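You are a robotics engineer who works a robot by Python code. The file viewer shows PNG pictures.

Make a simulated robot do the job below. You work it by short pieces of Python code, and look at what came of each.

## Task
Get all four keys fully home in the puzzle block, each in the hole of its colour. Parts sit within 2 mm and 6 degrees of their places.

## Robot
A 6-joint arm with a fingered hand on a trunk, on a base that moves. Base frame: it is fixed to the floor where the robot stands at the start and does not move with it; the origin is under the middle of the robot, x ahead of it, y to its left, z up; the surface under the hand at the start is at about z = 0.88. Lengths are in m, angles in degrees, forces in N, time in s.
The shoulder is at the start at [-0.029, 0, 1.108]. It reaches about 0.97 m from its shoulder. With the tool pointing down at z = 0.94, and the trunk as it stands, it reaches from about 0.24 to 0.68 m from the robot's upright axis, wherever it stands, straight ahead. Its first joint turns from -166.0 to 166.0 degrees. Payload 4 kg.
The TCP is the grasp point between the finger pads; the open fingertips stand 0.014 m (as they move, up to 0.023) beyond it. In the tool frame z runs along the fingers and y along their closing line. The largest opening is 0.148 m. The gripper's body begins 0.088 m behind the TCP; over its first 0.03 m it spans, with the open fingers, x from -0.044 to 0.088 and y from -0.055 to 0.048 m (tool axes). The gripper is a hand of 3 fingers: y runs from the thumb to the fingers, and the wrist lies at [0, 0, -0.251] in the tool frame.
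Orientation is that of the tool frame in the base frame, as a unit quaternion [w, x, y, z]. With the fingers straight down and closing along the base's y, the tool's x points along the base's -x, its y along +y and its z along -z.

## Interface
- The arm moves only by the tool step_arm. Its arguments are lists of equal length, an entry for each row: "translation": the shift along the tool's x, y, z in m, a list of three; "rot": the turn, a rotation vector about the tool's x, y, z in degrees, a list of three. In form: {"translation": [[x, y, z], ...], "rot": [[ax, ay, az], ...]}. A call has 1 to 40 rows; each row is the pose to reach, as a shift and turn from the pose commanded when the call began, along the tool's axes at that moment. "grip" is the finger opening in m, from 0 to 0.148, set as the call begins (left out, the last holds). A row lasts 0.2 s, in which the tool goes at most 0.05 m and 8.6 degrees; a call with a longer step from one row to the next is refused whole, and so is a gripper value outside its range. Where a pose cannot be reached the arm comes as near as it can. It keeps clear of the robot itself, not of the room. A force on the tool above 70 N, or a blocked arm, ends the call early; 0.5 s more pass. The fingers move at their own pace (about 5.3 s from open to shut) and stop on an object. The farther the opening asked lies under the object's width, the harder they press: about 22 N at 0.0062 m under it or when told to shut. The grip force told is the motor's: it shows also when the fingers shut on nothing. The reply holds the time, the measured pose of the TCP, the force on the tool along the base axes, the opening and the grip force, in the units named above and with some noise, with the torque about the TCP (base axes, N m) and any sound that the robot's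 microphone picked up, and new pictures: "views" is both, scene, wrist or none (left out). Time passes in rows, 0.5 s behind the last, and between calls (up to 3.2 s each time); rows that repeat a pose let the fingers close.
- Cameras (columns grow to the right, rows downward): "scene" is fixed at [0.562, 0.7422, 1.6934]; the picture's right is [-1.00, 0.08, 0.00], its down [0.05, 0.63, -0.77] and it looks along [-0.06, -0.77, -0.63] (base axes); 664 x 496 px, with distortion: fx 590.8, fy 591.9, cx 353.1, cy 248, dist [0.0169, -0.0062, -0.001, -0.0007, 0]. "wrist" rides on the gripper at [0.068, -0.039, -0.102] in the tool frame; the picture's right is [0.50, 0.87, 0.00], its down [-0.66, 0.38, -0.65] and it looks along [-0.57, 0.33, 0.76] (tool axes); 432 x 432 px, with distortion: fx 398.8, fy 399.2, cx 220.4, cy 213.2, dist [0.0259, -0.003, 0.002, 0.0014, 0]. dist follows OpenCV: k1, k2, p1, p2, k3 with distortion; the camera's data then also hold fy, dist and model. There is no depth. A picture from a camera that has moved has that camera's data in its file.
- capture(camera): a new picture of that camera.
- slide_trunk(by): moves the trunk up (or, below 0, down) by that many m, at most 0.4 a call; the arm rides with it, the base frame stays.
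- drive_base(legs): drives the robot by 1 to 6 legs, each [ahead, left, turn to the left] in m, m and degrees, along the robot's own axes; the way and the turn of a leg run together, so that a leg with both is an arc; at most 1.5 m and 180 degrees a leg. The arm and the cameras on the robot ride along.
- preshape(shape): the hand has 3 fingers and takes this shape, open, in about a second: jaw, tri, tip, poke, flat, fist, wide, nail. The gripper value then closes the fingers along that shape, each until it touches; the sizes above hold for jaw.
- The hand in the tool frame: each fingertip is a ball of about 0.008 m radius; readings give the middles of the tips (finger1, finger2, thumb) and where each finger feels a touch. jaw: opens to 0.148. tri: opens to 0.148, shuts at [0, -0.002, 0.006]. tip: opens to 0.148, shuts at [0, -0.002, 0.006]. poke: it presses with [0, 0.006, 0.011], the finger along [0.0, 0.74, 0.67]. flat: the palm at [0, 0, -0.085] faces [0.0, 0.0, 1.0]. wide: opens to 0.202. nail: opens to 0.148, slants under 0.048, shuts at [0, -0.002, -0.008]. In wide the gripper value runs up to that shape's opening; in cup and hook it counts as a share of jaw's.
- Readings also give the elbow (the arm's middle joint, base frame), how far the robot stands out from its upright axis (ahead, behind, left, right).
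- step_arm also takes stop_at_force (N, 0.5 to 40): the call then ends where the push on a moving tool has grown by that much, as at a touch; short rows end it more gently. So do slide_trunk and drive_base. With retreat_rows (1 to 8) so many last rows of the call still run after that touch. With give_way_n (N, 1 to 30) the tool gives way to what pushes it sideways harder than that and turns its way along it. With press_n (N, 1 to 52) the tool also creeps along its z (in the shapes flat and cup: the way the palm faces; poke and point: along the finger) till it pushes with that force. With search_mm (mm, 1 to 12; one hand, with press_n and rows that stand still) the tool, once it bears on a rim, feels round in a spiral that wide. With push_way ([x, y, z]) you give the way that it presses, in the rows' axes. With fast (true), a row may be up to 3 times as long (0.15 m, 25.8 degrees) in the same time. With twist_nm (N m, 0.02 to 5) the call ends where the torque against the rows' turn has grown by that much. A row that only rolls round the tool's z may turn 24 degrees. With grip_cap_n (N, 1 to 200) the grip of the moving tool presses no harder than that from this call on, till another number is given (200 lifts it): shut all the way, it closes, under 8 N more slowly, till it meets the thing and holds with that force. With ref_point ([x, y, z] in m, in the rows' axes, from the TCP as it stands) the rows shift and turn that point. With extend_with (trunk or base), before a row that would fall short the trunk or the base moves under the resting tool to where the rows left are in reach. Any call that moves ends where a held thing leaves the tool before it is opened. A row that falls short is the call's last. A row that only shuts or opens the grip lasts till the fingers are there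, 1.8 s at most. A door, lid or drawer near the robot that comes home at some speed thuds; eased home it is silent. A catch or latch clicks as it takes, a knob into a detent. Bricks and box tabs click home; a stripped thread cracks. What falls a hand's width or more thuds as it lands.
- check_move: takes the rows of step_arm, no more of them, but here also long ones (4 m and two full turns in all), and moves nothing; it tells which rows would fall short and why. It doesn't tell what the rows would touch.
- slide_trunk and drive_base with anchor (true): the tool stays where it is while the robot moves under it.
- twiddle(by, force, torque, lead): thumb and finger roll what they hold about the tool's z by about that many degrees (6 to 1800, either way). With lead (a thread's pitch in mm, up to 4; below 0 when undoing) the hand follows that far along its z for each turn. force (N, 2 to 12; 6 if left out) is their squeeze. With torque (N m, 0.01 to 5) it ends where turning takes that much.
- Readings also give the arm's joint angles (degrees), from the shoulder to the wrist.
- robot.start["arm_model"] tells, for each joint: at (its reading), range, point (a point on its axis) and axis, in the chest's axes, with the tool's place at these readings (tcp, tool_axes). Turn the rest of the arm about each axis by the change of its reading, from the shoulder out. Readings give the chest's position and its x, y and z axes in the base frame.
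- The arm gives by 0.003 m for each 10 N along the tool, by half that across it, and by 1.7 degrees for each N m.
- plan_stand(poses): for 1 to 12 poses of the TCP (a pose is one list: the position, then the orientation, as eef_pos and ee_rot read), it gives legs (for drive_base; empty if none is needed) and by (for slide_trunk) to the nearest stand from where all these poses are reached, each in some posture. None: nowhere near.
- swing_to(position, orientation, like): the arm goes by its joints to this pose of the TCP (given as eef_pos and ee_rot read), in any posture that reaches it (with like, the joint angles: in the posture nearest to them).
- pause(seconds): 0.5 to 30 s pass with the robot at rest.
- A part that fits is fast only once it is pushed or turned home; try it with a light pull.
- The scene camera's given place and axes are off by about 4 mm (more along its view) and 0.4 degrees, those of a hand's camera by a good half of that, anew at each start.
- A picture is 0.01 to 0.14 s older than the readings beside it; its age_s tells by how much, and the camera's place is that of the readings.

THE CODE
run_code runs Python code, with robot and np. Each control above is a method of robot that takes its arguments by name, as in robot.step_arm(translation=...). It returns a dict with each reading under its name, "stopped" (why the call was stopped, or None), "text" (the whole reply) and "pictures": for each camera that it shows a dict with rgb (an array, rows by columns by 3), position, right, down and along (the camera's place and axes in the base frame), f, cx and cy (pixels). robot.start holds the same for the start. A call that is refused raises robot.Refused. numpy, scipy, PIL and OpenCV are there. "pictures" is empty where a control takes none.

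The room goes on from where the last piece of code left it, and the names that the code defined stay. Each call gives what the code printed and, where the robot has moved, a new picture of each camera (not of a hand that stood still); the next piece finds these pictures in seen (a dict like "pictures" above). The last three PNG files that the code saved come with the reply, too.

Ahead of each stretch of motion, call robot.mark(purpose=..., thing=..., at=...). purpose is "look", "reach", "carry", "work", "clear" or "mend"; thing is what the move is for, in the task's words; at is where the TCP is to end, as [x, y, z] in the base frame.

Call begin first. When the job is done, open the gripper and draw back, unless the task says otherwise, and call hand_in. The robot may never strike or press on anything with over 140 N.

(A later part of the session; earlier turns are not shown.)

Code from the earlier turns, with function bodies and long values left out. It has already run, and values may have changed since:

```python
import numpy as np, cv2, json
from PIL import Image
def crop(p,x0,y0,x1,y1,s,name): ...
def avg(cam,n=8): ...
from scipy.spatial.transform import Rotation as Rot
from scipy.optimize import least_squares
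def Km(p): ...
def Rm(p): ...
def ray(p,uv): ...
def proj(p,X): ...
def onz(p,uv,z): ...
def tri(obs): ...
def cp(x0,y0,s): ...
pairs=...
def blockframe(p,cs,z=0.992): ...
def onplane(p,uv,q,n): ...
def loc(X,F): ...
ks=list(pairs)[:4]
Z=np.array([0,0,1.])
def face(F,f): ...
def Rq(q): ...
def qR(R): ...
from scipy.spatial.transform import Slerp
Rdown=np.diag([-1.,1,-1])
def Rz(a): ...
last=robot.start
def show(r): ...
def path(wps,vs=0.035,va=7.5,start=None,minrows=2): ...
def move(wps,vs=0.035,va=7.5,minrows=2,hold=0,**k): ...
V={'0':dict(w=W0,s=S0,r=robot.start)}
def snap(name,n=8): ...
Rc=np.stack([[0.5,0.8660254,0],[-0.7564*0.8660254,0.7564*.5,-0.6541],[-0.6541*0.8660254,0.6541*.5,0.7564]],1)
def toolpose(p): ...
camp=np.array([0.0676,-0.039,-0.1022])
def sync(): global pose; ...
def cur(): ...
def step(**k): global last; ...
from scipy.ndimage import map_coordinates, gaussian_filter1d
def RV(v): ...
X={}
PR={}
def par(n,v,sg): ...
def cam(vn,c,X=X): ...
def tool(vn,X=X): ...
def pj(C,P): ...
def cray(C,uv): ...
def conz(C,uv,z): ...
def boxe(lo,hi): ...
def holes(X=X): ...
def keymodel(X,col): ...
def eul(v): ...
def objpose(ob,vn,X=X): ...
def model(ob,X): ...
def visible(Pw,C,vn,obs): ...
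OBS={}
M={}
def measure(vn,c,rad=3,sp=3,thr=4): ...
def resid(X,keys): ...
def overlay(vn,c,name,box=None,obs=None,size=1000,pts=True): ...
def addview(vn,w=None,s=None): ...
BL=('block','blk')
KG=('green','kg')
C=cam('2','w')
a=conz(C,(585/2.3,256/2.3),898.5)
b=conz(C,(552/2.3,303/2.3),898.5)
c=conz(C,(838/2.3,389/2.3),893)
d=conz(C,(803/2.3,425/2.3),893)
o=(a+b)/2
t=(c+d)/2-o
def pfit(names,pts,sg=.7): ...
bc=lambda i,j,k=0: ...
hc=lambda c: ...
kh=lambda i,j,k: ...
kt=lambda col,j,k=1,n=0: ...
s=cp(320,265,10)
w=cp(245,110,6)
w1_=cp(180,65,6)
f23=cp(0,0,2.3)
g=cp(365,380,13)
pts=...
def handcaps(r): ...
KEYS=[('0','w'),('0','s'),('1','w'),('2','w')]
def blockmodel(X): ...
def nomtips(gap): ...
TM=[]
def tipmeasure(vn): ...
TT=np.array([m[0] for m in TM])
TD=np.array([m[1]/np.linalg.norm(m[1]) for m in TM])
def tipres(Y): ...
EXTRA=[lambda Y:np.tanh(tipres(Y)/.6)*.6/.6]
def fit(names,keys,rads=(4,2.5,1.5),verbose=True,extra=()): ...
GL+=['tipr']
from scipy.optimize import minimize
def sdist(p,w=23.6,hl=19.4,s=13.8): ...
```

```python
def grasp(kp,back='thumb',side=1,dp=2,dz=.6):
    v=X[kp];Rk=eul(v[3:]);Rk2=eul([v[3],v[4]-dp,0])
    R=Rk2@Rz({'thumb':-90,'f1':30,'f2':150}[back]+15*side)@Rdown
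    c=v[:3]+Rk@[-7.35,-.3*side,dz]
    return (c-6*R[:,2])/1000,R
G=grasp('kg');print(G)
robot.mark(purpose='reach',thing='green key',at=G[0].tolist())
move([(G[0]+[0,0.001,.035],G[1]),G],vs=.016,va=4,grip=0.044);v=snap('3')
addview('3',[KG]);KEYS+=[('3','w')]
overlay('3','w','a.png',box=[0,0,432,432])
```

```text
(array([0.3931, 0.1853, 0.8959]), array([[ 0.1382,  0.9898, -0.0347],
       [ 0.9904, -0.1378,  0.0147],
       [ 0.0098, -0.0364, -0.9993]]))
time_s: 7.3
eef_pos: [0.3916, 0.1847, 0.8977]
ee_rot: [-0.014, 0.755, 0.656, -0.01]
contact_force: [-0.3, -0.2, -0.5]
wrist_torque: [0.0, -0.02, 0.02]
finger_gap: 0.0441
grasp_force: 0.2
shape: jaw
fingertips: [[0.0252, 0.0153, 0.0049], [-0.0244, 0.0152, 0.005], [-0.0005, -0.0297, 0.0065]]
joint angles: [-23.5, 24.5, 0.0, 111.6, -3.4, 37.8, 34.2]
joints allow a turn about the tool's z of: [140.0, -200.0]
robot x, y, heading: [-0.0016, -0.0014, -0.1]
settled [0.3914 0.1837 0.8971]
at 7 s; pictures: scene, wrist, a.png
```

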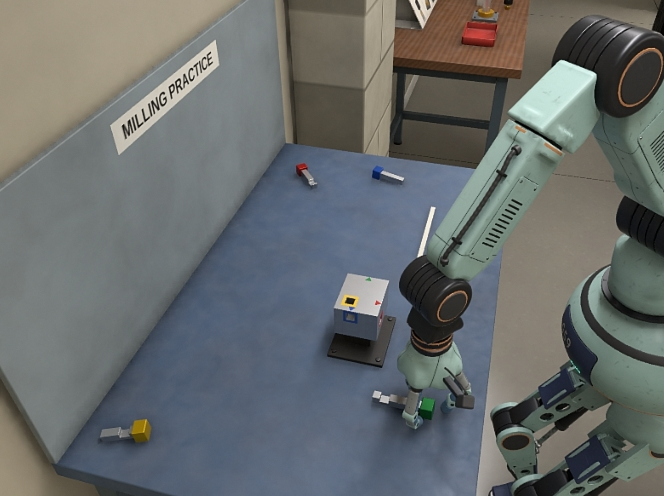

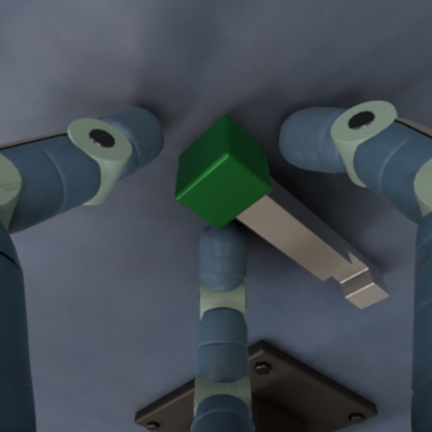

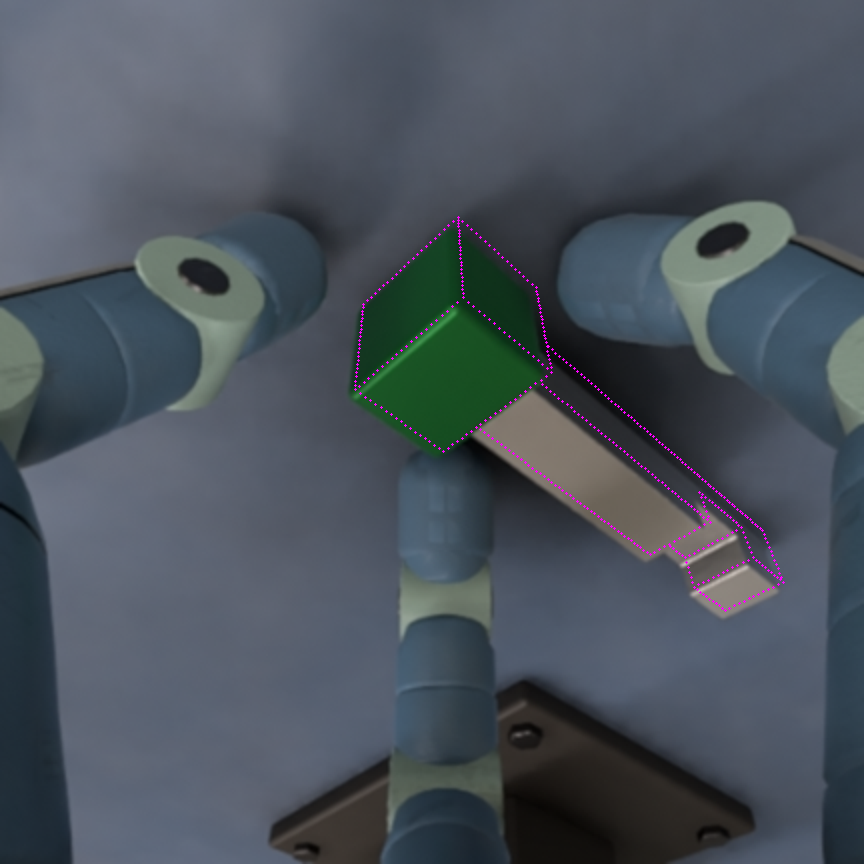

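```python
NS=[.9,.9,.7,.15,.15,.15]
def addview(vn,w=None,s=None):
    par('n'+vn,[0]*6,NS)
    if w:OBS[vn,'w']=w
    if s:OBS[vn,'s']=s
for vn in'0123':PR['n'+vn]=(np.zeros(6),np.array(NS))
OBS['3','w']=[KG,BL]
fit(['n3'],[('3','w')],rads=(6,4,2),verbose=False)
fit(GL+['kg','n0','n1','n2','n3'],KEYS,rads=(2,1.5))
def intool(ob,vn):
    t,R=objpose(ob,vn);tt,Rt=tool(vn);return (t-tt)@Rt,Rt.T@R
def tipsinkey(ob,vn):
    t,R=intool(ob,vn);return (nomtips(V[vn]['r']['finger_gap'])-t)@R
print(tipsinkey(KG,'3'),tipsinkey(KG,'3').mean(0))
overlay('3','w','a.png',box=[160,100,410,330]);crop(V['3']['w'],300,230,400,320,10,'b.png')
```

```text
wc [ 0.16  0.19  2.29  0.06 -0.36 -0.06] +- [0.25 0.52 0.67 0.09 0.09 0.08]
sc [ 3.67  4.06  4.97 -0.18  0.33  0.01] +- [2.65 2.5  2.16 0.14 0.15 0.12]
blk [480.33  16.3  987.14 -19.7 ] +- [0.58 0.56 0.89 0.13]
dim [74.78 89.85 59.85 15.25 24.93] +- [0.2  0.23 0.21 0.12 0.11]
plate [  99.38  119.41 -102.69   -2.67] +- [0.29 0.29 0.3  0.19]
hg [ -2.46 -43.89] +- [0.21 0.32]
hr [ 14.97 -37.01] +- [0.12 0.16]
hy [15.73 21.98] +- [0.14 0.13]
hb [  8.83 -14.33] +- [0.16 0.15]
kd [23.16 18.99 13.68  7.69] +- [0.12 0.12 0.07 0.12]
Lgreen [81.1  53.09 68.31] +- [0.37 0.23 0.29]
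tipr [ 8.61 -0.39] +- [0.17 0.65]
kg [399.3  182.7  889.72 -23.03   4.24  -0.09] +- [0.55 0.57 1.03 0.15 0.21 0.18]
n0 [-0.22  0.12 -0.34 -0.01  0.01 -0.11] +- [0.69 0.77 0.55 0.1  0.11 0.1 ]
n1 [ 0.8  -1.05  0.38  0.05  0.03 -0.05] +- [0.56 0.56 0.46 0.1  0.11 0.11]
n2 [-0.63  0.01  0.46 -0.08  0.08  0.03] +- [0.54 0.57 0.43 0.1  0.1  0.09]
n3 [ 0.25  0.85 -0.31  0.07  0.03  0.06] +- [0.53 0.56 0.5  0.09 0.1  0.09]
{('0', 'w'): (361, 0.15), ('0', 's'): (257, 0.11), ('1', 'w'): (319, 0.14), ('2', 'w'): (471, 0.13), ('3', 'w'): (363, 0.19)}
[[ -0.2266  27.7212   0.7455]
 [ 13.2291 -22.5531   1.3942]
 [-37.0068  -9.0821  -0.5743]] [-8.0015 -1.3046  0.5218]
at 7 s; pictures: a.png, b.png
```

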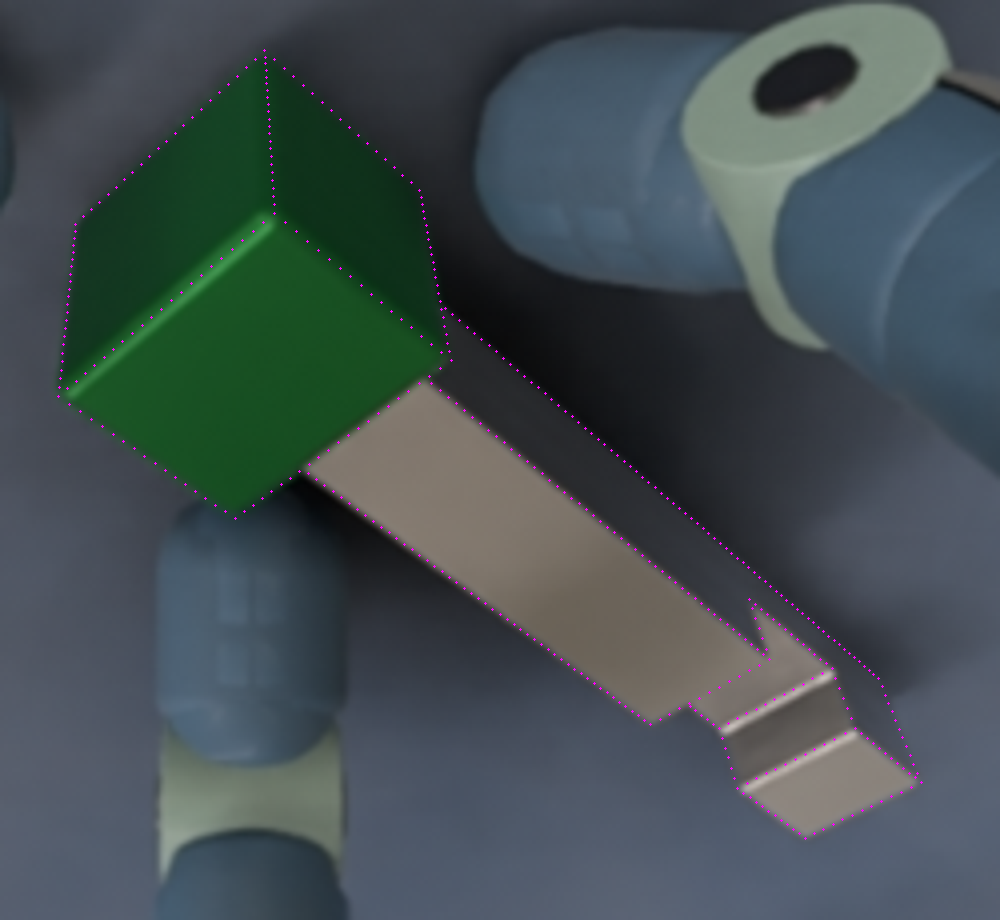

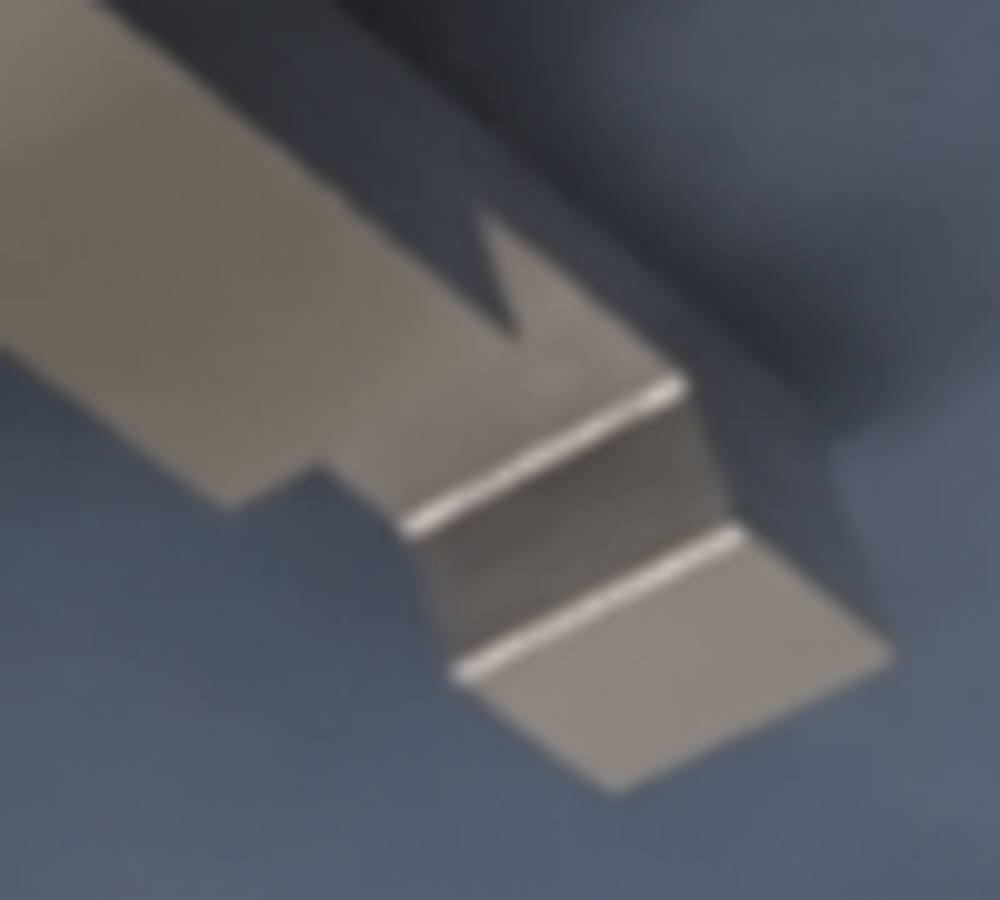

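```python
def closeon(ob,vn,side=1,grip=0.016,n=8):
    t,R=intool(ob,vn);d=R@(np.array([-7.3,-.3*side,.5])-tipsinkey(ob,vn).mean(0))/1000;print('shift',d)
    return step(translation=[d.tolist()]*n,rot=[[0,0,0]]*n,grip=grip)
closeon(KG,'3',n=3);v=snap('4')
def setpose(n,t,R,sg=[5,5,5,8,8,8]): par(n,np.r_[t,Rot.from_matrix(R).as_euler('ZYX',degrees=True)],sg)
setpose('g4',*intool(KG,'3'));print(X['g4']);addview('4',[('green','g4','tool')])
fit(['g4'],[('4','w')],rads=(7,5,3,1.5));print(tipsinkey(OBS['4','w'][0],'4'))
overlay('4','w','a.png',box=[0,0,432,432])
```

```text
shift [0.0008 0.0009 0.    ]
time_s: 8.3
eef_pos: [0.3929, 0.1865, 0.8968]
ee_rot: [-0.015, 0.755, 0.656, -0.01]
contact_force: [0.5, 0.1, 0.5]
mean force: [-0.05, -0.13, -0.15]
wrist_torque: [0.0, 0.01, -0.01]
finger_gap: 0.0257
grasp_force: 19.1
shape: jaw
fingertips: [[0.0155, 0.0081, 0.004], [-0.0162, 0.0094, 0.004], [-0.0007, -0.0187, 0.0047]]
touch: [[0.01, 0.0075, 0.0039], [-0.0133, 0.0066, 0.0039], [-0.001, -0.0138, 0.0046]]
joint angles: [-23.6, 24.7, 0.0, 111.3, -3.4, 37.9, 34.2]
joints allow a turn about the tool's z of: [140.0, -200.0]
robot x, y, heading: [-0.0016, -0.0014, -0.1]
settled [0.392  0.1858 0.8963]
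[  -0.8019    8.0419    6.8258  104.9941   -2.204  -179.851 ]
g4 [   0.22    8.38    5.2   105.58   -2.4  -180.99] +- [0.21 0.15 0.32 0.1  0.15 0.38]
{('4', 'w'): (98, 0.28)}
[[ -2.779   17.7408  -0.6145]
 [  6.9086 -17.0479  -0.8111]
 [-28.0352  -8.0279  -2.1199]]
at 8 s; pictures: scene, wrist, a.png
```

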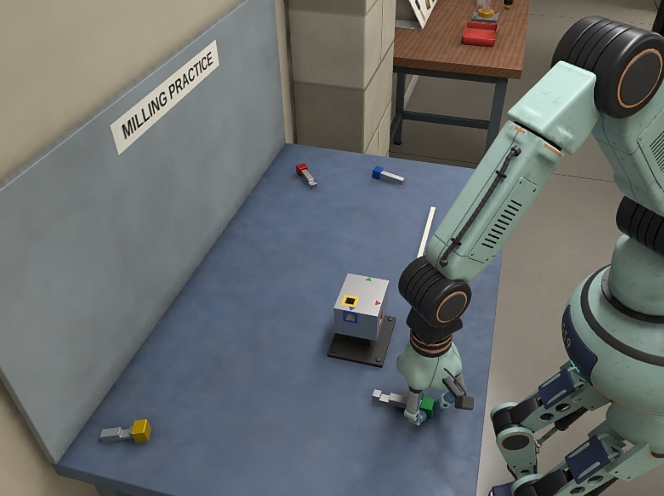

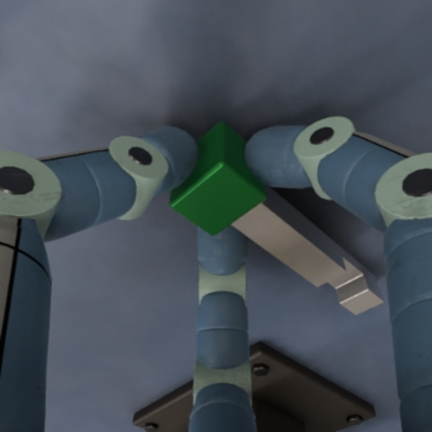

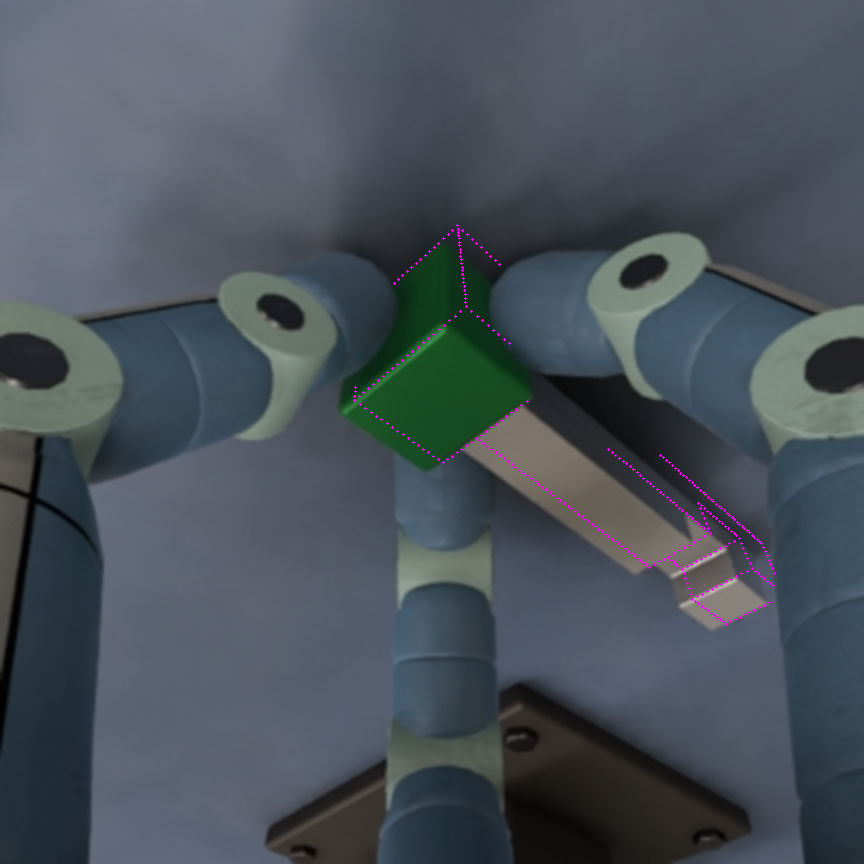

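```python
from scipy.optimize import differential_evolution
def coarse(name,vn,c,rng,obs=None,blur=1.3):
    C=cam(vn,c);im=cv2.GaussianBlur(C['p']['rgb'].astype(np.float32),(0,0),blur);gx=cv2.Sobel(im,-1,1,0)/8;gy=cv2.Sobel(im,-1,0,1)/8;H,Wd=im.shape[:2];L=[]
    for ob in obs or OBS[vn,c]:
        E,_=model(ob,X);t,R=objpose(ob,vn);A=[];D=[]
        for a,b in E:
            n=max(2,int(np.linalg.norm(b-a)/(5 if ob[0]=='block' else 2.5)));A+=list(a+(b-a)*((np.arange(n)+.5)/n)[:,None]);D+=[(b-a)/np.linalg.norm(b-a)]*n
        A=np.array(A);D=np.array(D);Pw=A@R.T+t;uv=pj(C,Pw);ok=visible(Pw,C,vn,OBS[vn,c])&(uv.min(1)>5)&(uv[:,0]<Wd-5)&(uv[:,1]<H-5)&((Pw-C['o'])@C['R'][:,2]>20)
        if ok.any():L.append((ob,A[ok],D[ok]))
    rng=np.array(rng,float);ix=np.where(rng>0)[0];x0=X[name].copy()
    def f(x):
        Y=dict(X);Y[name]=x0.copy();Y[name][ix]+=x;C=cam(vn,c,Y);sc=0
        for ob,A,D in L:
            t,R=objpose(ob,vn,Y);uv=pj(C,A@R.T+t);d=pj(C,(A+D)@R.T+t)-uv;d/=np.linalg.norm(d,axis=1)[:,None];i=np.clip(np.rint(uv[:,1]).astype(int),0,H-1);j=np.clip(np.rint(uv[:,0]).astype(int),0,Wd-1)
            sc+=np.sqrt(np.linalg.norm(gx[i,j]*-d[:,1:2]+gy[i,j]*d[:,:1],axis=1)).sum()
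        return -sc
    so=differential_evolution(f,[(-r,r) for r in rng[ix]],popsize=12,maxiter=45,tol=1e-3,polish=False,seed=0);X[name][ix]+=so.x;print('coarse',name,so.x.round(1))
def handcaps(r):
    C=[]
    for tp in np.array(r['fingertips'])*1000:
        rr=np.hypot(*tp[:2]);u=np.r_[tp[:2]/rr,0];sl=np.radians(np.interp(rr,[8,38,68,82],[24,18,5,-5]))
        j=tp+20*(np.sin(sl)*u-np.cos(sl)*Z);k=np.interp(rr,[8,19,30,38,82],[36,45,52,56,67])*u+np.interp(rr,[8,19,38,82],[-32,-35,-38,-45])*Z;b=34*u-88*Z
        C+=[(tp,j,9.4),(j,k,10.5),(k,b,10.5)]
    return C+[(-125*Z,-260*Z,50),(np.array([75,-43,-128.]),np.array([30,-17,-128.]),16)]
coarse('g4','4','w',[5,5,4,3,3,0]);fit(['g4'],[('4','w')],rads=(2,1.5));overlay('4','w','b.png',box=[0,0,432,432])
BK='blk'
KR={'green':Rz(90),'red':Rot.from_euler('x',-90,degrees=True).as_matrix(),'yellow':np.array([[0,0,-1.],[0,-1,0],[-1,0,0]]).T,'blue':Rz(-90)}
def keygoal(col,depth,off=(0,0)):
    t,R=objpose(('block',BK),None);Rk=R@KR[col];return t+R@holes()[col][0]+Rk@[depth-X['L'+col][0],*off],Rk
def toolgoal(col,gn,depth,off=(0,0)):
    t,Rk=keygoal(col,depth,off);v=X[gn];R=Rk@eul(v[3:]).T;return (t-R@v[:3])/1000,R
def clearance(wps,col=None,gn=None,r=None,extra=[],**k):
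    rows=path(wps,vs=.008,va=2,**k);p0,R0=k.get('start') or cur();Q=[np.r_[a+(b-a)*f,rr] for a,b,rr in handcaps(r or last) for f in np.linspace(0,1,6)];nh=len(Q)
    if col: v=X[gn];Q+=[np.r_[v[:3]+eul(v[3:])@(a+(b-a)*f),0] for a,b in keymodel(X,col)[0] for f in(0,.5,1)]
    Q=np.array(Q);t,R=objpose(('block',BK),None);out=[]
    for d,a in zip(rows['translation'],rows['rot']):
        Pw=(p0+R0@d)*1000+Q[:,:3]@(R0@RV(a)).T;Pl=(Pw-t)@R
        ds=np.min([np.linalg.norm(np.maximum(np.maximum(lo-Pl,Pl-hi),0),axis=1) for lo,hi in blockmodel(X)[1]+extra],0)-Q[:,3]
        out.append([ds[:nh].min(),ds[nh:].min() if col else 99,(Pw[:,2]-Q[:,3]).min()-878])
    out=np.array(out);print('clear hand/key/table min',out.min(0).round(1),'at',(out.argmin(0)/len(out)).round(2),'end',out[-1].round(1));return out.min(0)
def mid(Ra,Rb,f): return Slerp([0,1],Rot.from_matrix([Ra,Rb]))(f).as_matrix()
p,R=cur();T=toolgoal('green','g4',-14);print(T)
wps=[(p+[-.004,-.004,.05],mid(R,T[1],.04)),([.37,.11,1.02],mid(R,T[1],.25)),([.375,-.04,1.03],mid(R,T[1],.65)),(T[0]+[-.012,-.012,.045],mid(R,T[1],.96)),T]
c=clearance(wps,'green','g4');print(robot.check_move(**path(wps))['text'])
if c[1]>9:
    robot.mark(purpose='carry',thing='green key',at=T[0].tolist())
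    move(wps,vs=.028,va=6);v=snap('5')
    setpose('g5',*intool(OBS['4','w'][0],'4'));addview('5',[('green','g5','tool'),BL]);overlay('5','w','a.png',box=[0,0,432,432])
```

```text
coarse g4 [-3.8 -0.7  0.5 -0.3  0.8]
g4 [  -3.19    7.6     5.23  105.32   -1.92 -180.06] +- [0.17 0.13 0.25 0.08 0.15 0.26]
{('4', 'w'): (185, 0.28)}
(array([ 0.427 , -0.1222,  0.9482]), array([[-0.997 ,  0.0761,  0.0102],
       [ 0.0764,  0.9966,  0.0319],
       [-0.0077,  0.0326, -0.9994]]))
clear hand/key/table min [45.1 14.   3.8] at [0.57 0.98 0.  ] end [62.2 14.  53.7]
every row is in reach
fingertips at the last pose, as now bent (base frame): [[0.415, -0.114, 0.945], [0.446, -0.115, 0.946], [0.428, -0.141, 0.944]]
time_s: 12.8
eef_pos: [0.4294, -0.1215, 0.9469]
ee_rot: [0.004, 0.037, 0.999, 0.018]
contact_force: [0.6, -0.2, -0.4]
wrist_torque: [-0.03, 0.01, 0.0]
finger_gap: 0.0251
grasp_force: 22.5
shape: jaw
fingertips: [[0.0155, 0.0086, 0.0046], [-0.0162, 0.0094, 0.004], [0.0004, -0.0168, 0.0042]]
touch: [[0.0101, 0.0071, 0.0037], [-0.0126, 0.0068, 0.0039], [-0.0007, -0.012, 0.0051]]
joint angles: [16.7, 19.7, 0.0, 108.7, 6.5, 43.8, -106.9]
joints allow a turn about the tool's z of: [280.0, -60.0]
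robot x, y, heading: [-0.0016, -0.0014, -0.1]
settled [ 0.4271 -0.1227  0.9467]
at 13 s; pictures: scene, wrist, b.png, a.png
```

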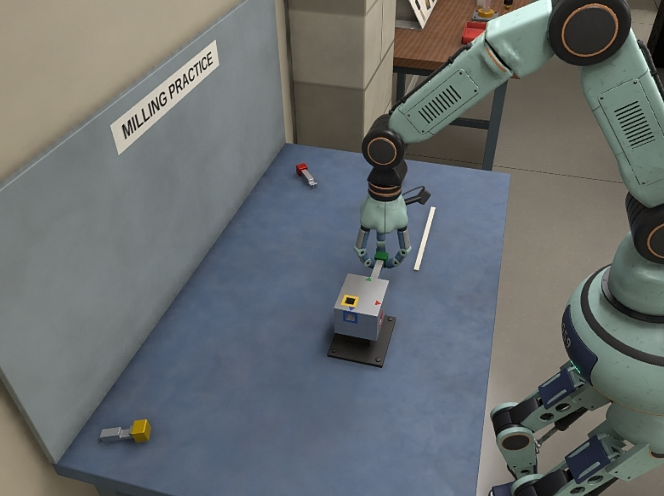

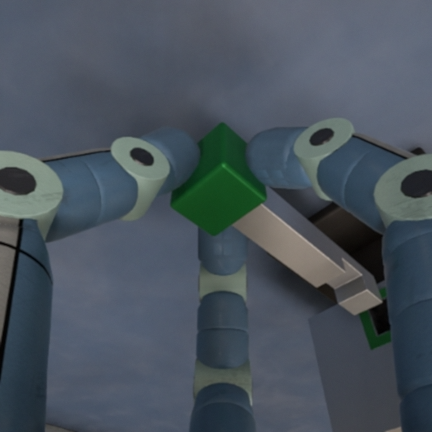

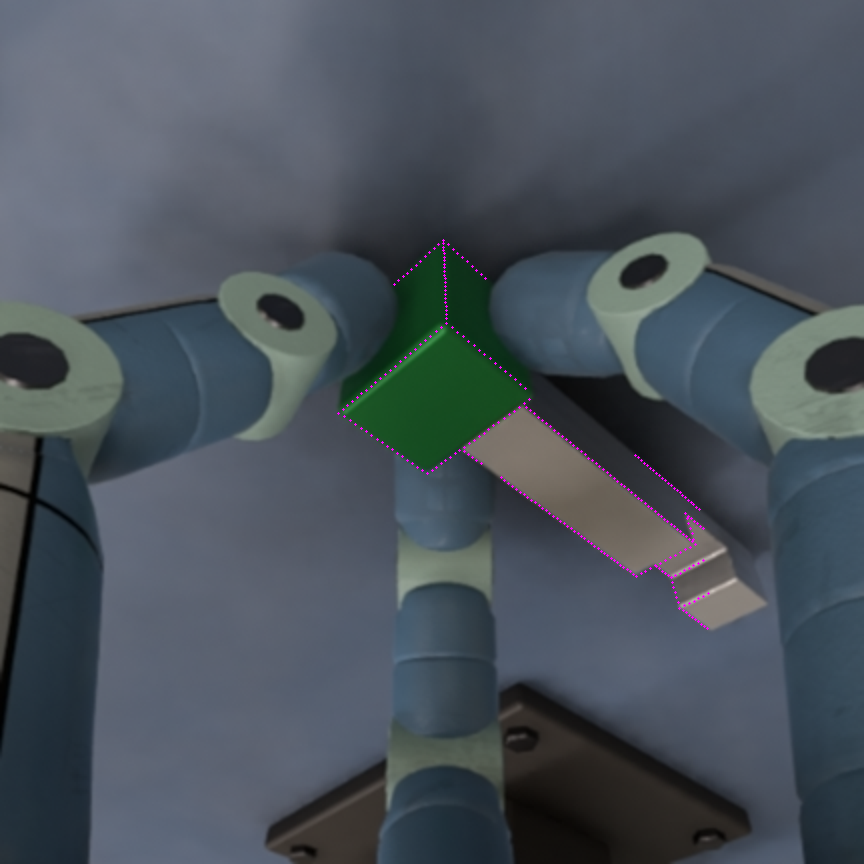

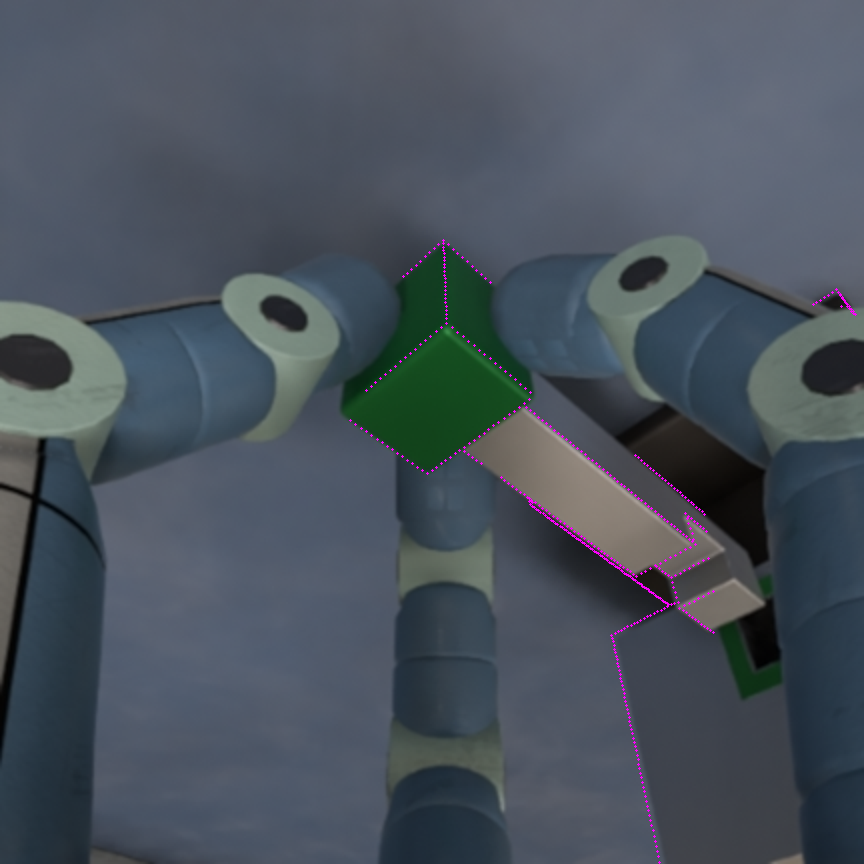

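```python
def handcaps(r):
    C=[]
    for tp in np.array(r['fingertips'])*1000:
        rr=np.hypot(*tp[:2]);a=np.radians(30+120*round((np.degrees(np.arctan2(tp[1],tp[0]))-30)/120));u=np.array([np.cos(a),np.sin(a),0]);sl=np.radians(np.interp(rr,[8,19,38,68,82],[26,26,18,5,-5]))
        j=tp+20*(np.sin(sl)*u-np.cos(sl)*Z);k=np.interp(rr,[8,19,30,38,82],[39,48,54,58,67])*u+np.interp(rr,[8,19,38,82],[-33,-35,-38,-45])*Z;b=39*u-88*Z
        C+=[(tp,j,9.4),(j,k,10),(k,b,10)]
    return C+[(-125*Z,-260*Z,50),(np.array([75,-43,-128.]),np.array([30,-17,-128.]),16)]
def relhole(col,gn,vn):
    t,R=objpose((col,gn,'tool'),vn);t0,Rk=keygoal(col,0);L=X['L'+col][0]
    e=(t+R[:,0]*L-t0-Rk[:,0]*L)@Rk;a=Rot.from_matrix(Rk.T@R).as_rotvec(degrees=True);print('tip depth,y,z',e.round(2),'roll,pitch,yaw',a.round(2));return e,a
OBS['5','s']=OBS['5','w']
fit(['g5','n5'],[('5','w')],rads=(3,2,1.5));relhole('green','g5','5')
KEYS+=[('5','w'),('5','s')];NV=['kg','n0','n1','n2','n3','n5','g5']
fit(GL+NV,KEYS,rads=(2,1.5));relhole('green','g5','5')
overlay('5','w','a.png',box=[270,220,410,380]);overlay('5','s','b.png',box=[350,235,415,295]);crop(V['5']['w'],320,260,410,360,10,'c.png')
```

```text
g5 [ -3.74   7.93   5.83 105.7   -2.32 180.78] +- [0.14 0.11 0.21 0.06 0.11 0.26]
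n5 [-0.04 -0.95 -0.54  0.04  0.04 -0.13] +- [0.29 0.25 0.22 0.12 0.11 0.12]
{('5', 'w'): (307, 0.22)}
tip depth,y,z [-14.83  -1.62  -2.96] roll,pitch,yaw [ 0.9   0.24 -0.42]
wc [ 0.19  0.26  2.21  0.08 -0.38 -0.06] +- [0.24 0.52 0.66 0.09 0.09 0.08]
sc [ 4.64  4.74  5.39 -0.14  0.28  0.03] +- [2.19 1.95 1.97 0.1  0.12 0.1 ]
blk [480.19  16.55 987.46 -19.67] +- [0.5  0.46 0.84 0.12]
dim [74.71 89.75 59.8  15.08 24.98] +- [0.18 0.21 0.17 0.11 0.1 ]
plate [  99.12  119.32 -102.71   -2.73] +- [0.26 0.26 0.26 0.16]
hg [ -2.54 -43.91] +- [0.13 0.15]
hr [ 14.96 -36.98] +- [0.12 0.15]
hy [15.67 21.94] +- [0.13 0.12]
hb [  8.84 -14.24] +- [0.15 0.15]
kd [23.15 19.18 13.72  7.65] +- [0.1  0.1  0.06 0.1 ]
Lgreen [80.52 52.82 67.75] +- [0.32 0.2  0.25]
tipr [ 8.6  -0.42] +- [0.17 0.65]
kg [399.4  182.53 889.67 -22.86   3.97   0.01] +- [0.52 0.53 0.94 0.15 0.2  0.18]
n0 [-0.12  0.54 -0.32  0.    0.02 -0.08] +- [0.64 0.67 0.53 0.1  0.1  0.09]
n1 [ 0.87 -0.87  0.39  0.06  0.02 -0.03] +- [0.53 0.51 0.43 0.1  0.11 0.11]
n2 [-0.66 -0.    0.75 -0.05  0.09  0.04] +- [0.51 0.57 0.39 0.09 0.1  0.08]
n3 [ 0.18  0.85 -0.24  0.04  0.05  0.07] +- [0.5  0.55 0.44 0.09 0.1  0.08]
n5 [-0.02 -0.6  -0.36  0.03  0.   -0.09] +- [0.54 0.58 0.4  0.13 0.12 0.12]
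g5 [ -3.92   8.15   6.01 105.53  -1.98 180.89] +- [0.3  0.23 0.82 0.13 0.2  0.26]
{('0', 'w'): (361, 0.17), ('0', 's'): (258, 0.11), ('1', 'w'): (319, 0.13), ('2', 'w'): (483, 0.13), ('3', 'w'): (360, 0.18), ('5', 'w'): (303, 0.16), ('5', 's'): (213, 0.11)}
tip depth,y,z [-15.05  -1.59  -2.76] roll,pitch,yaw [ 0.98 -0.1  -0.23]
at 13 s; pictures: a.png, b.png, c.png
```

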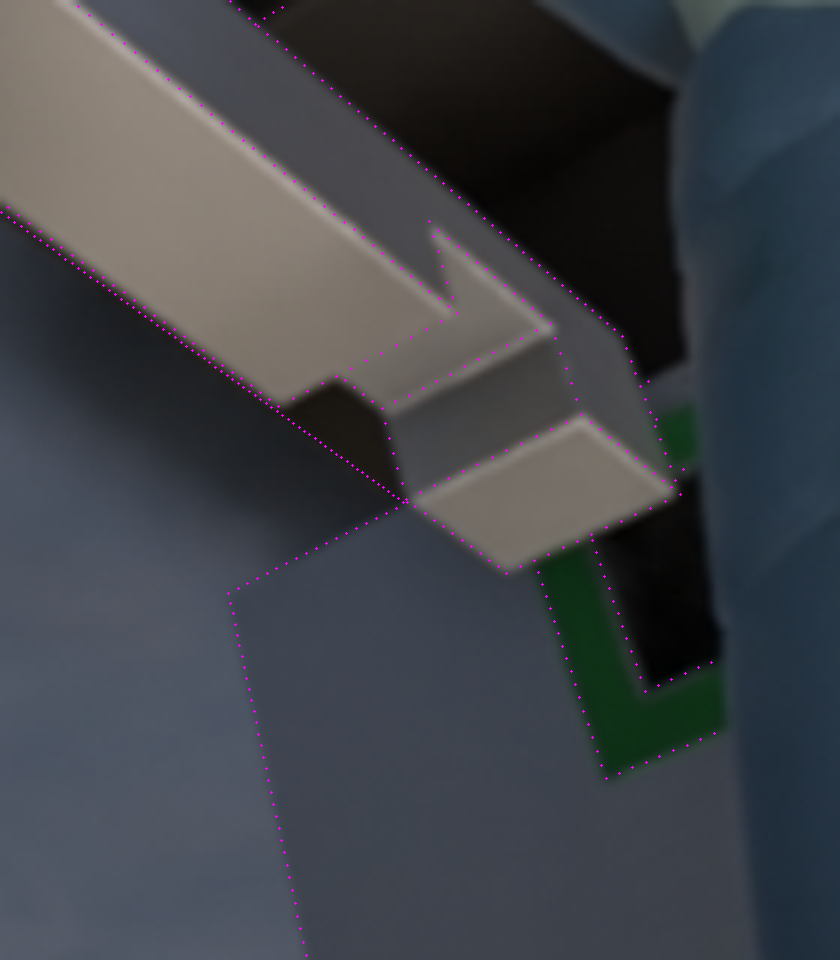

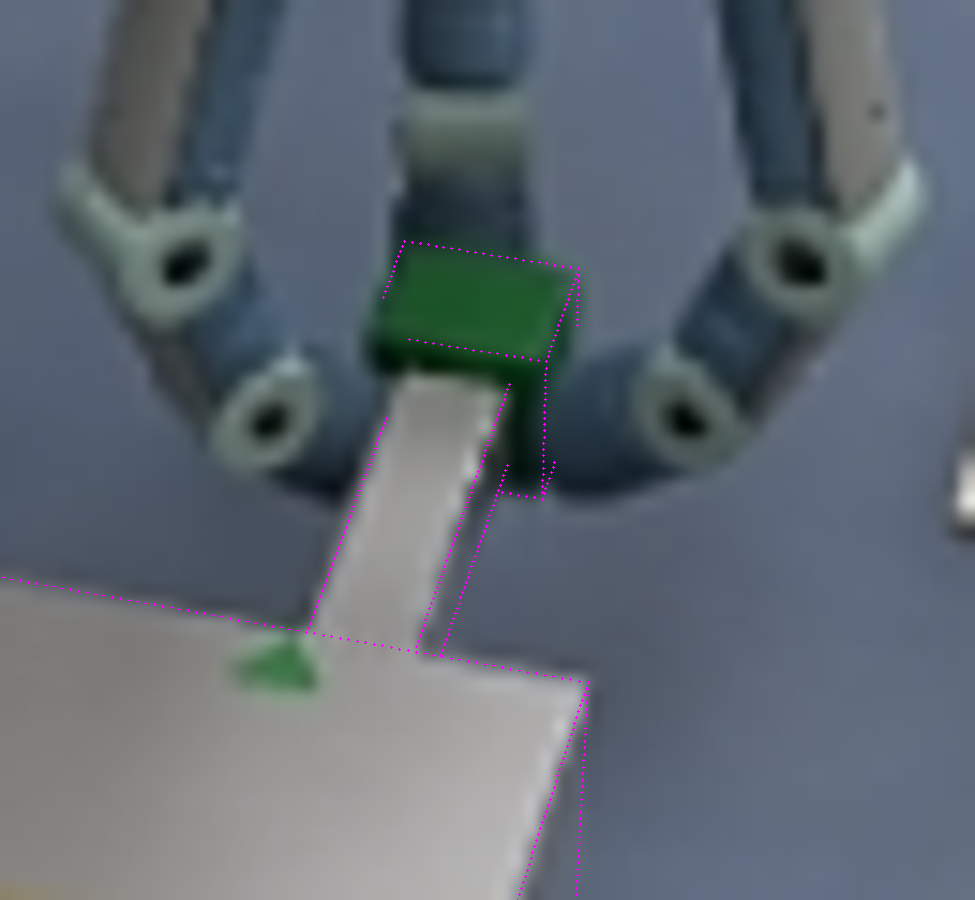

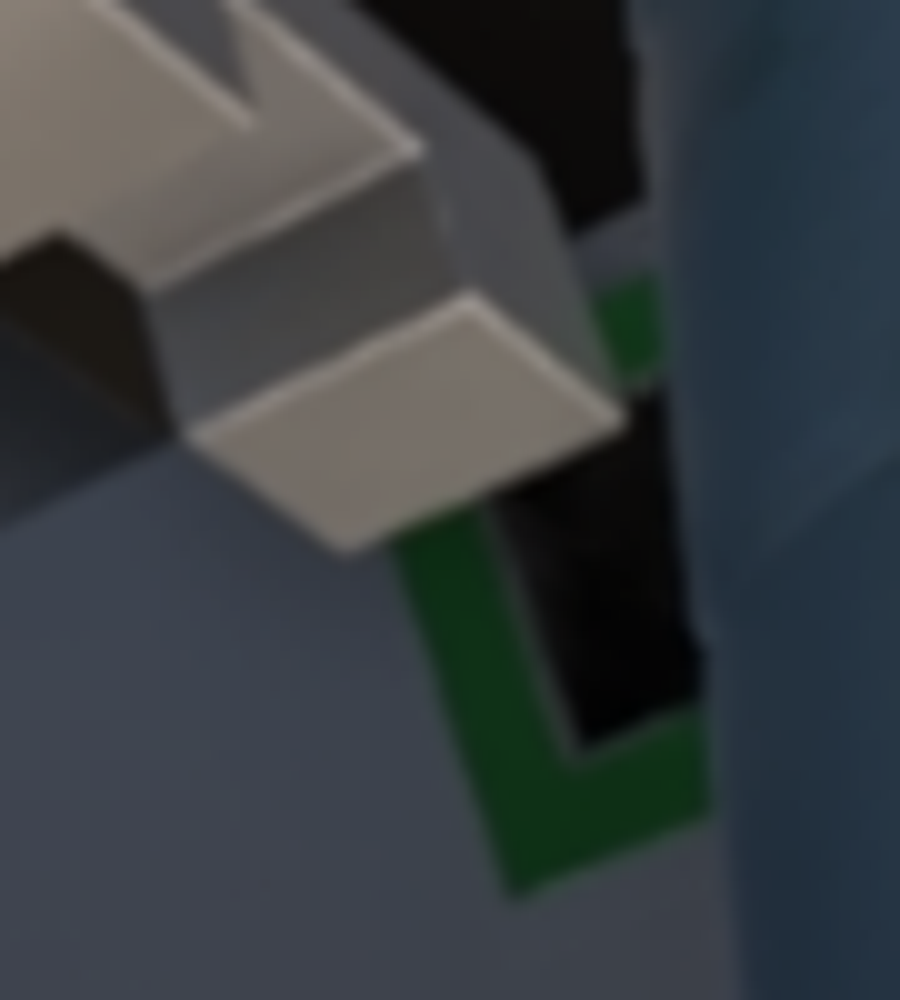

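```python
def keymove(col,gn,d,a=(0,0,0),n=3,hold=0,**k):
    p,R=cur();v=X[gn];tip=(v[:3]+eul(v[3:])[:,0]*X['L'+col][0])/1000;Rk=keygoal(col,0)[1];Q=R.T@Rk;d=Q@np.array(d,float)/1000;a=Q@np.array(a,float)
    fs=list((np.arange(n)+1)/n)+[1]*hold
    return step(translation=[(d*f+tip-RV(a*f)@tip).tolist() for f in fs],rot=[(a*f).tolist() for f in fs],**k)
def look(vn,col,prev,scene=True,co=False,others=[],rads=(4,2.5,1.5)):
    snap(vn);gn='g'+vn;par(gn,X[prev],[3,3,3,4,4,4]);o=[(col,gn,'tool'),('block',BK)]+others;addview(vn,o,o if scene else None)
    if co: coarse(gn,vn,'w',[3,3,3,4,4,3],obs=o[:1])
    fit([gn,'n'+vn],[(vn,'w')]+([(vn,'s')] if scene else []),rads=rads);return relhole(col,gn,vn)
robot.mark(purpose='carry',thing='green key',at=toolgoal('green','g5',-2.5)[0].tolist())
keymove('green','g5',[12.5,1.6,2.8],[-.8,0,.3],n=4)
look('6','green','g5');overlay('6','w','a.png',box=[270,220,410,380]);crop(V['6']['w'],320,260,410,360,10,'c.png')
```

```text
time_s: 13.9
eef_pos: [0.4334, -0.111, 0.953]
ee_rot: [0.014, 0.034, 0.999, 0.016]
contact_force: [-0.3, -0.4, -0.4]
wrist_torque: [-0.05, 0.01, 0.0]
finger_gap: 0.0251
grasp_force: 22.1
shape: jaw
fingertips: [[0.0155, 0.0086, 0.0046], [-0.0162, 0.0094, 0.004], [0.0004, -0.0168, 0.0042]]
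touch: [[0.0101, 0.0085, 0.0038], [-0.013, 0.007, 0.0034], [-0.001, -0.0137, 0.0055]]
joint angles: [15.2, 18.6, 0.0, 109.3, 6.4, 43.0, -105.7]
joints allow a turn about the tool's z of: [270.0, -60.0]
robot x, y, heading: [-0.0016, -0.0014, -0.1]
settled [ 0.4307 -0.1107  0.9516]
g6 [ -4.18   8.34   6.26 105.84  -1.92 180.84] +- [0.13 0.09 0.19 0.06 0.1  0.25]
n6 [ 0.1  -1.53 -0.02  0.17  0.28  0.03] +- [0.23 0.18 0.18 0.11 0.11 0.11]
{('6', 'w'): (315, 0.21), ('6', 's'): (217, 0.11)}
tip depth,y,z [-3.1  -1.38  2.69] roll,pitch,yaw [ 0.32 -0.35 -0.11]
at 14 s; pictures: scene, wrist, a.png, c.png
```

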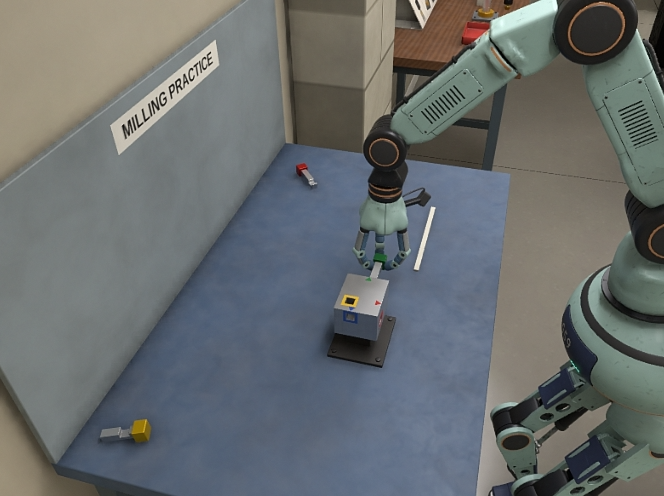

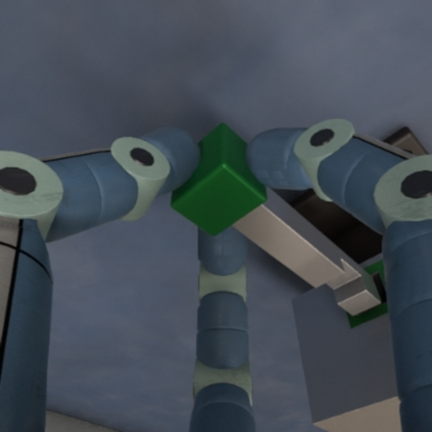

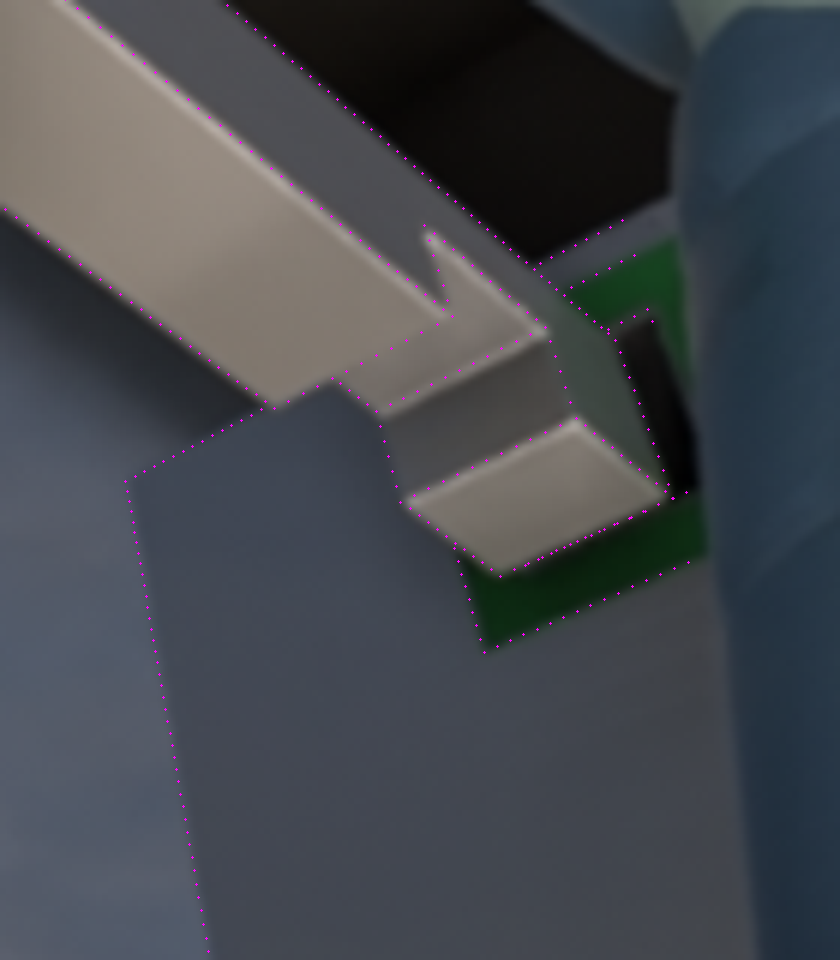

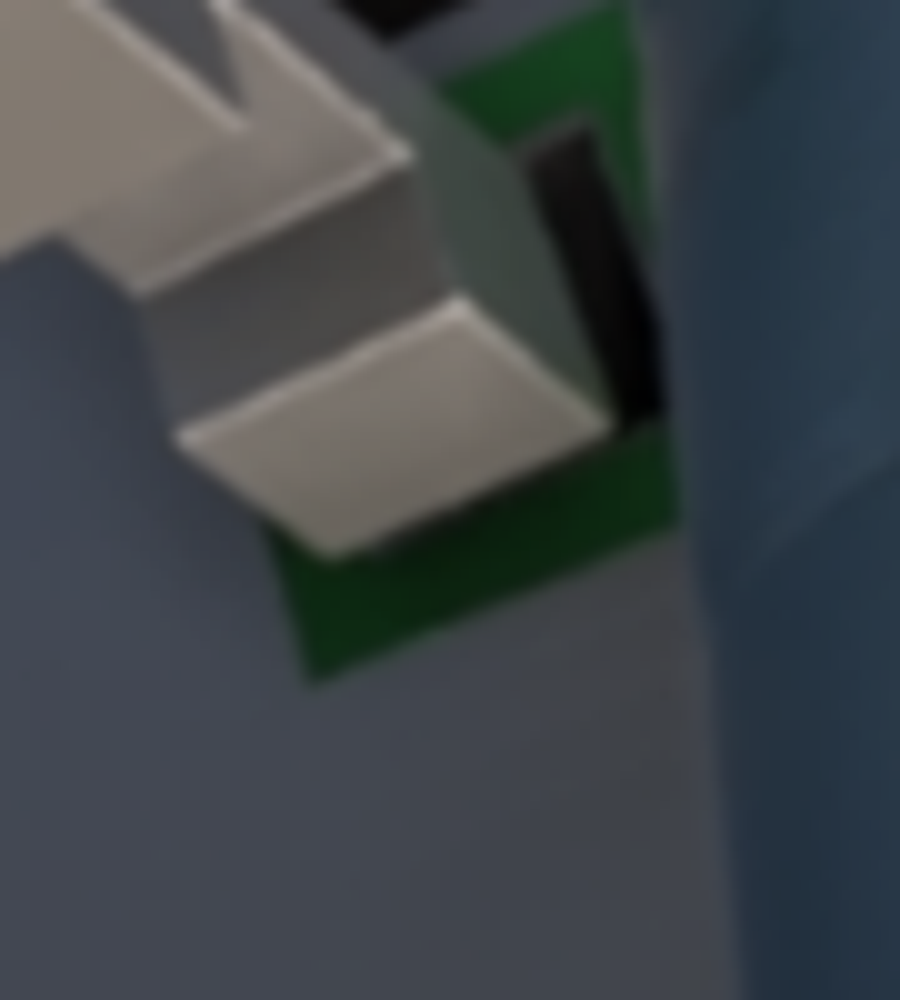

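```python
print(seen['wrist']['position'],V['6']['w']['position'],np.abs(cv2.blur(seen['wrist']['rgb'].astype(float)-V['6']['w']['rgb'],(3,3))).max())
keymove('green','g6',[1.0,1.4,-2.5],n=2,hold=2)
look('7','green','g6');overlay('7','w','a.png',box=[270,220,410,380]);crop(V['7']['w'],320,260,410,360,10,'c.png')
```

```text
[ 0.3579 -0.1481  1.0508] [ 0.3579 -0.1481  1.0508] 16.88888888888889
time_s: 14.8
eef_pos: [0.4342, -0.1097, 0.9473]
ee_rot: [0.012, 0.035, 0.999, 0.015]
contact_force: [-0.1, 0.3, -1.1]
mean force: [-0.09, -0.36, -0.76]
wrist_torque: [-0.05, 0.03, 0.01]
finger_gap: 0.0251
grasp_force: 22.5
shape: jaw
fingertips: [[0.0155, 0.0086, 0.0046], [-0.0162, 0.0094, 0.004], [0.0004, -0.0168, 0.0042]]
touch: [[0.0103, 0.0079, 0.0038], [-0.013, 0.0076, 0.0039], [-0.0014, -0.013, 0.0054]]
joint angles: [15.1, 18.9, 0.0, 109.6, 6.5, 42.5, -105.6]
joints allow a turn about the tool's z of: [270.0, -60.0]
robot x, y, heading: [-0.0016, -0.0014, -0.1]
settled [ 0.4306 -0.1096  0.9482]
g7 [ -4.05   8.25   6.06 105.9   -2.   180.74] +- [0.12 0.09 0.18 0.06 0.1  0.25]
n7 [ 0.52 -1.05  0.03 -0.03 -0.01 -0.01] +- [0.2  0.17 0.17 0.11 0.1  0.1 ]
{('7', 'w'): (318, 0.16), ('7', 's'): (215, 0.1)}
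tip depth,y,z [-1.68 -1.24 -0.67] roll,pitch,yaw [-0.11 -0.2  -0.26]
at 15 s; pictures: scene, wrist, a.png, c.png
```

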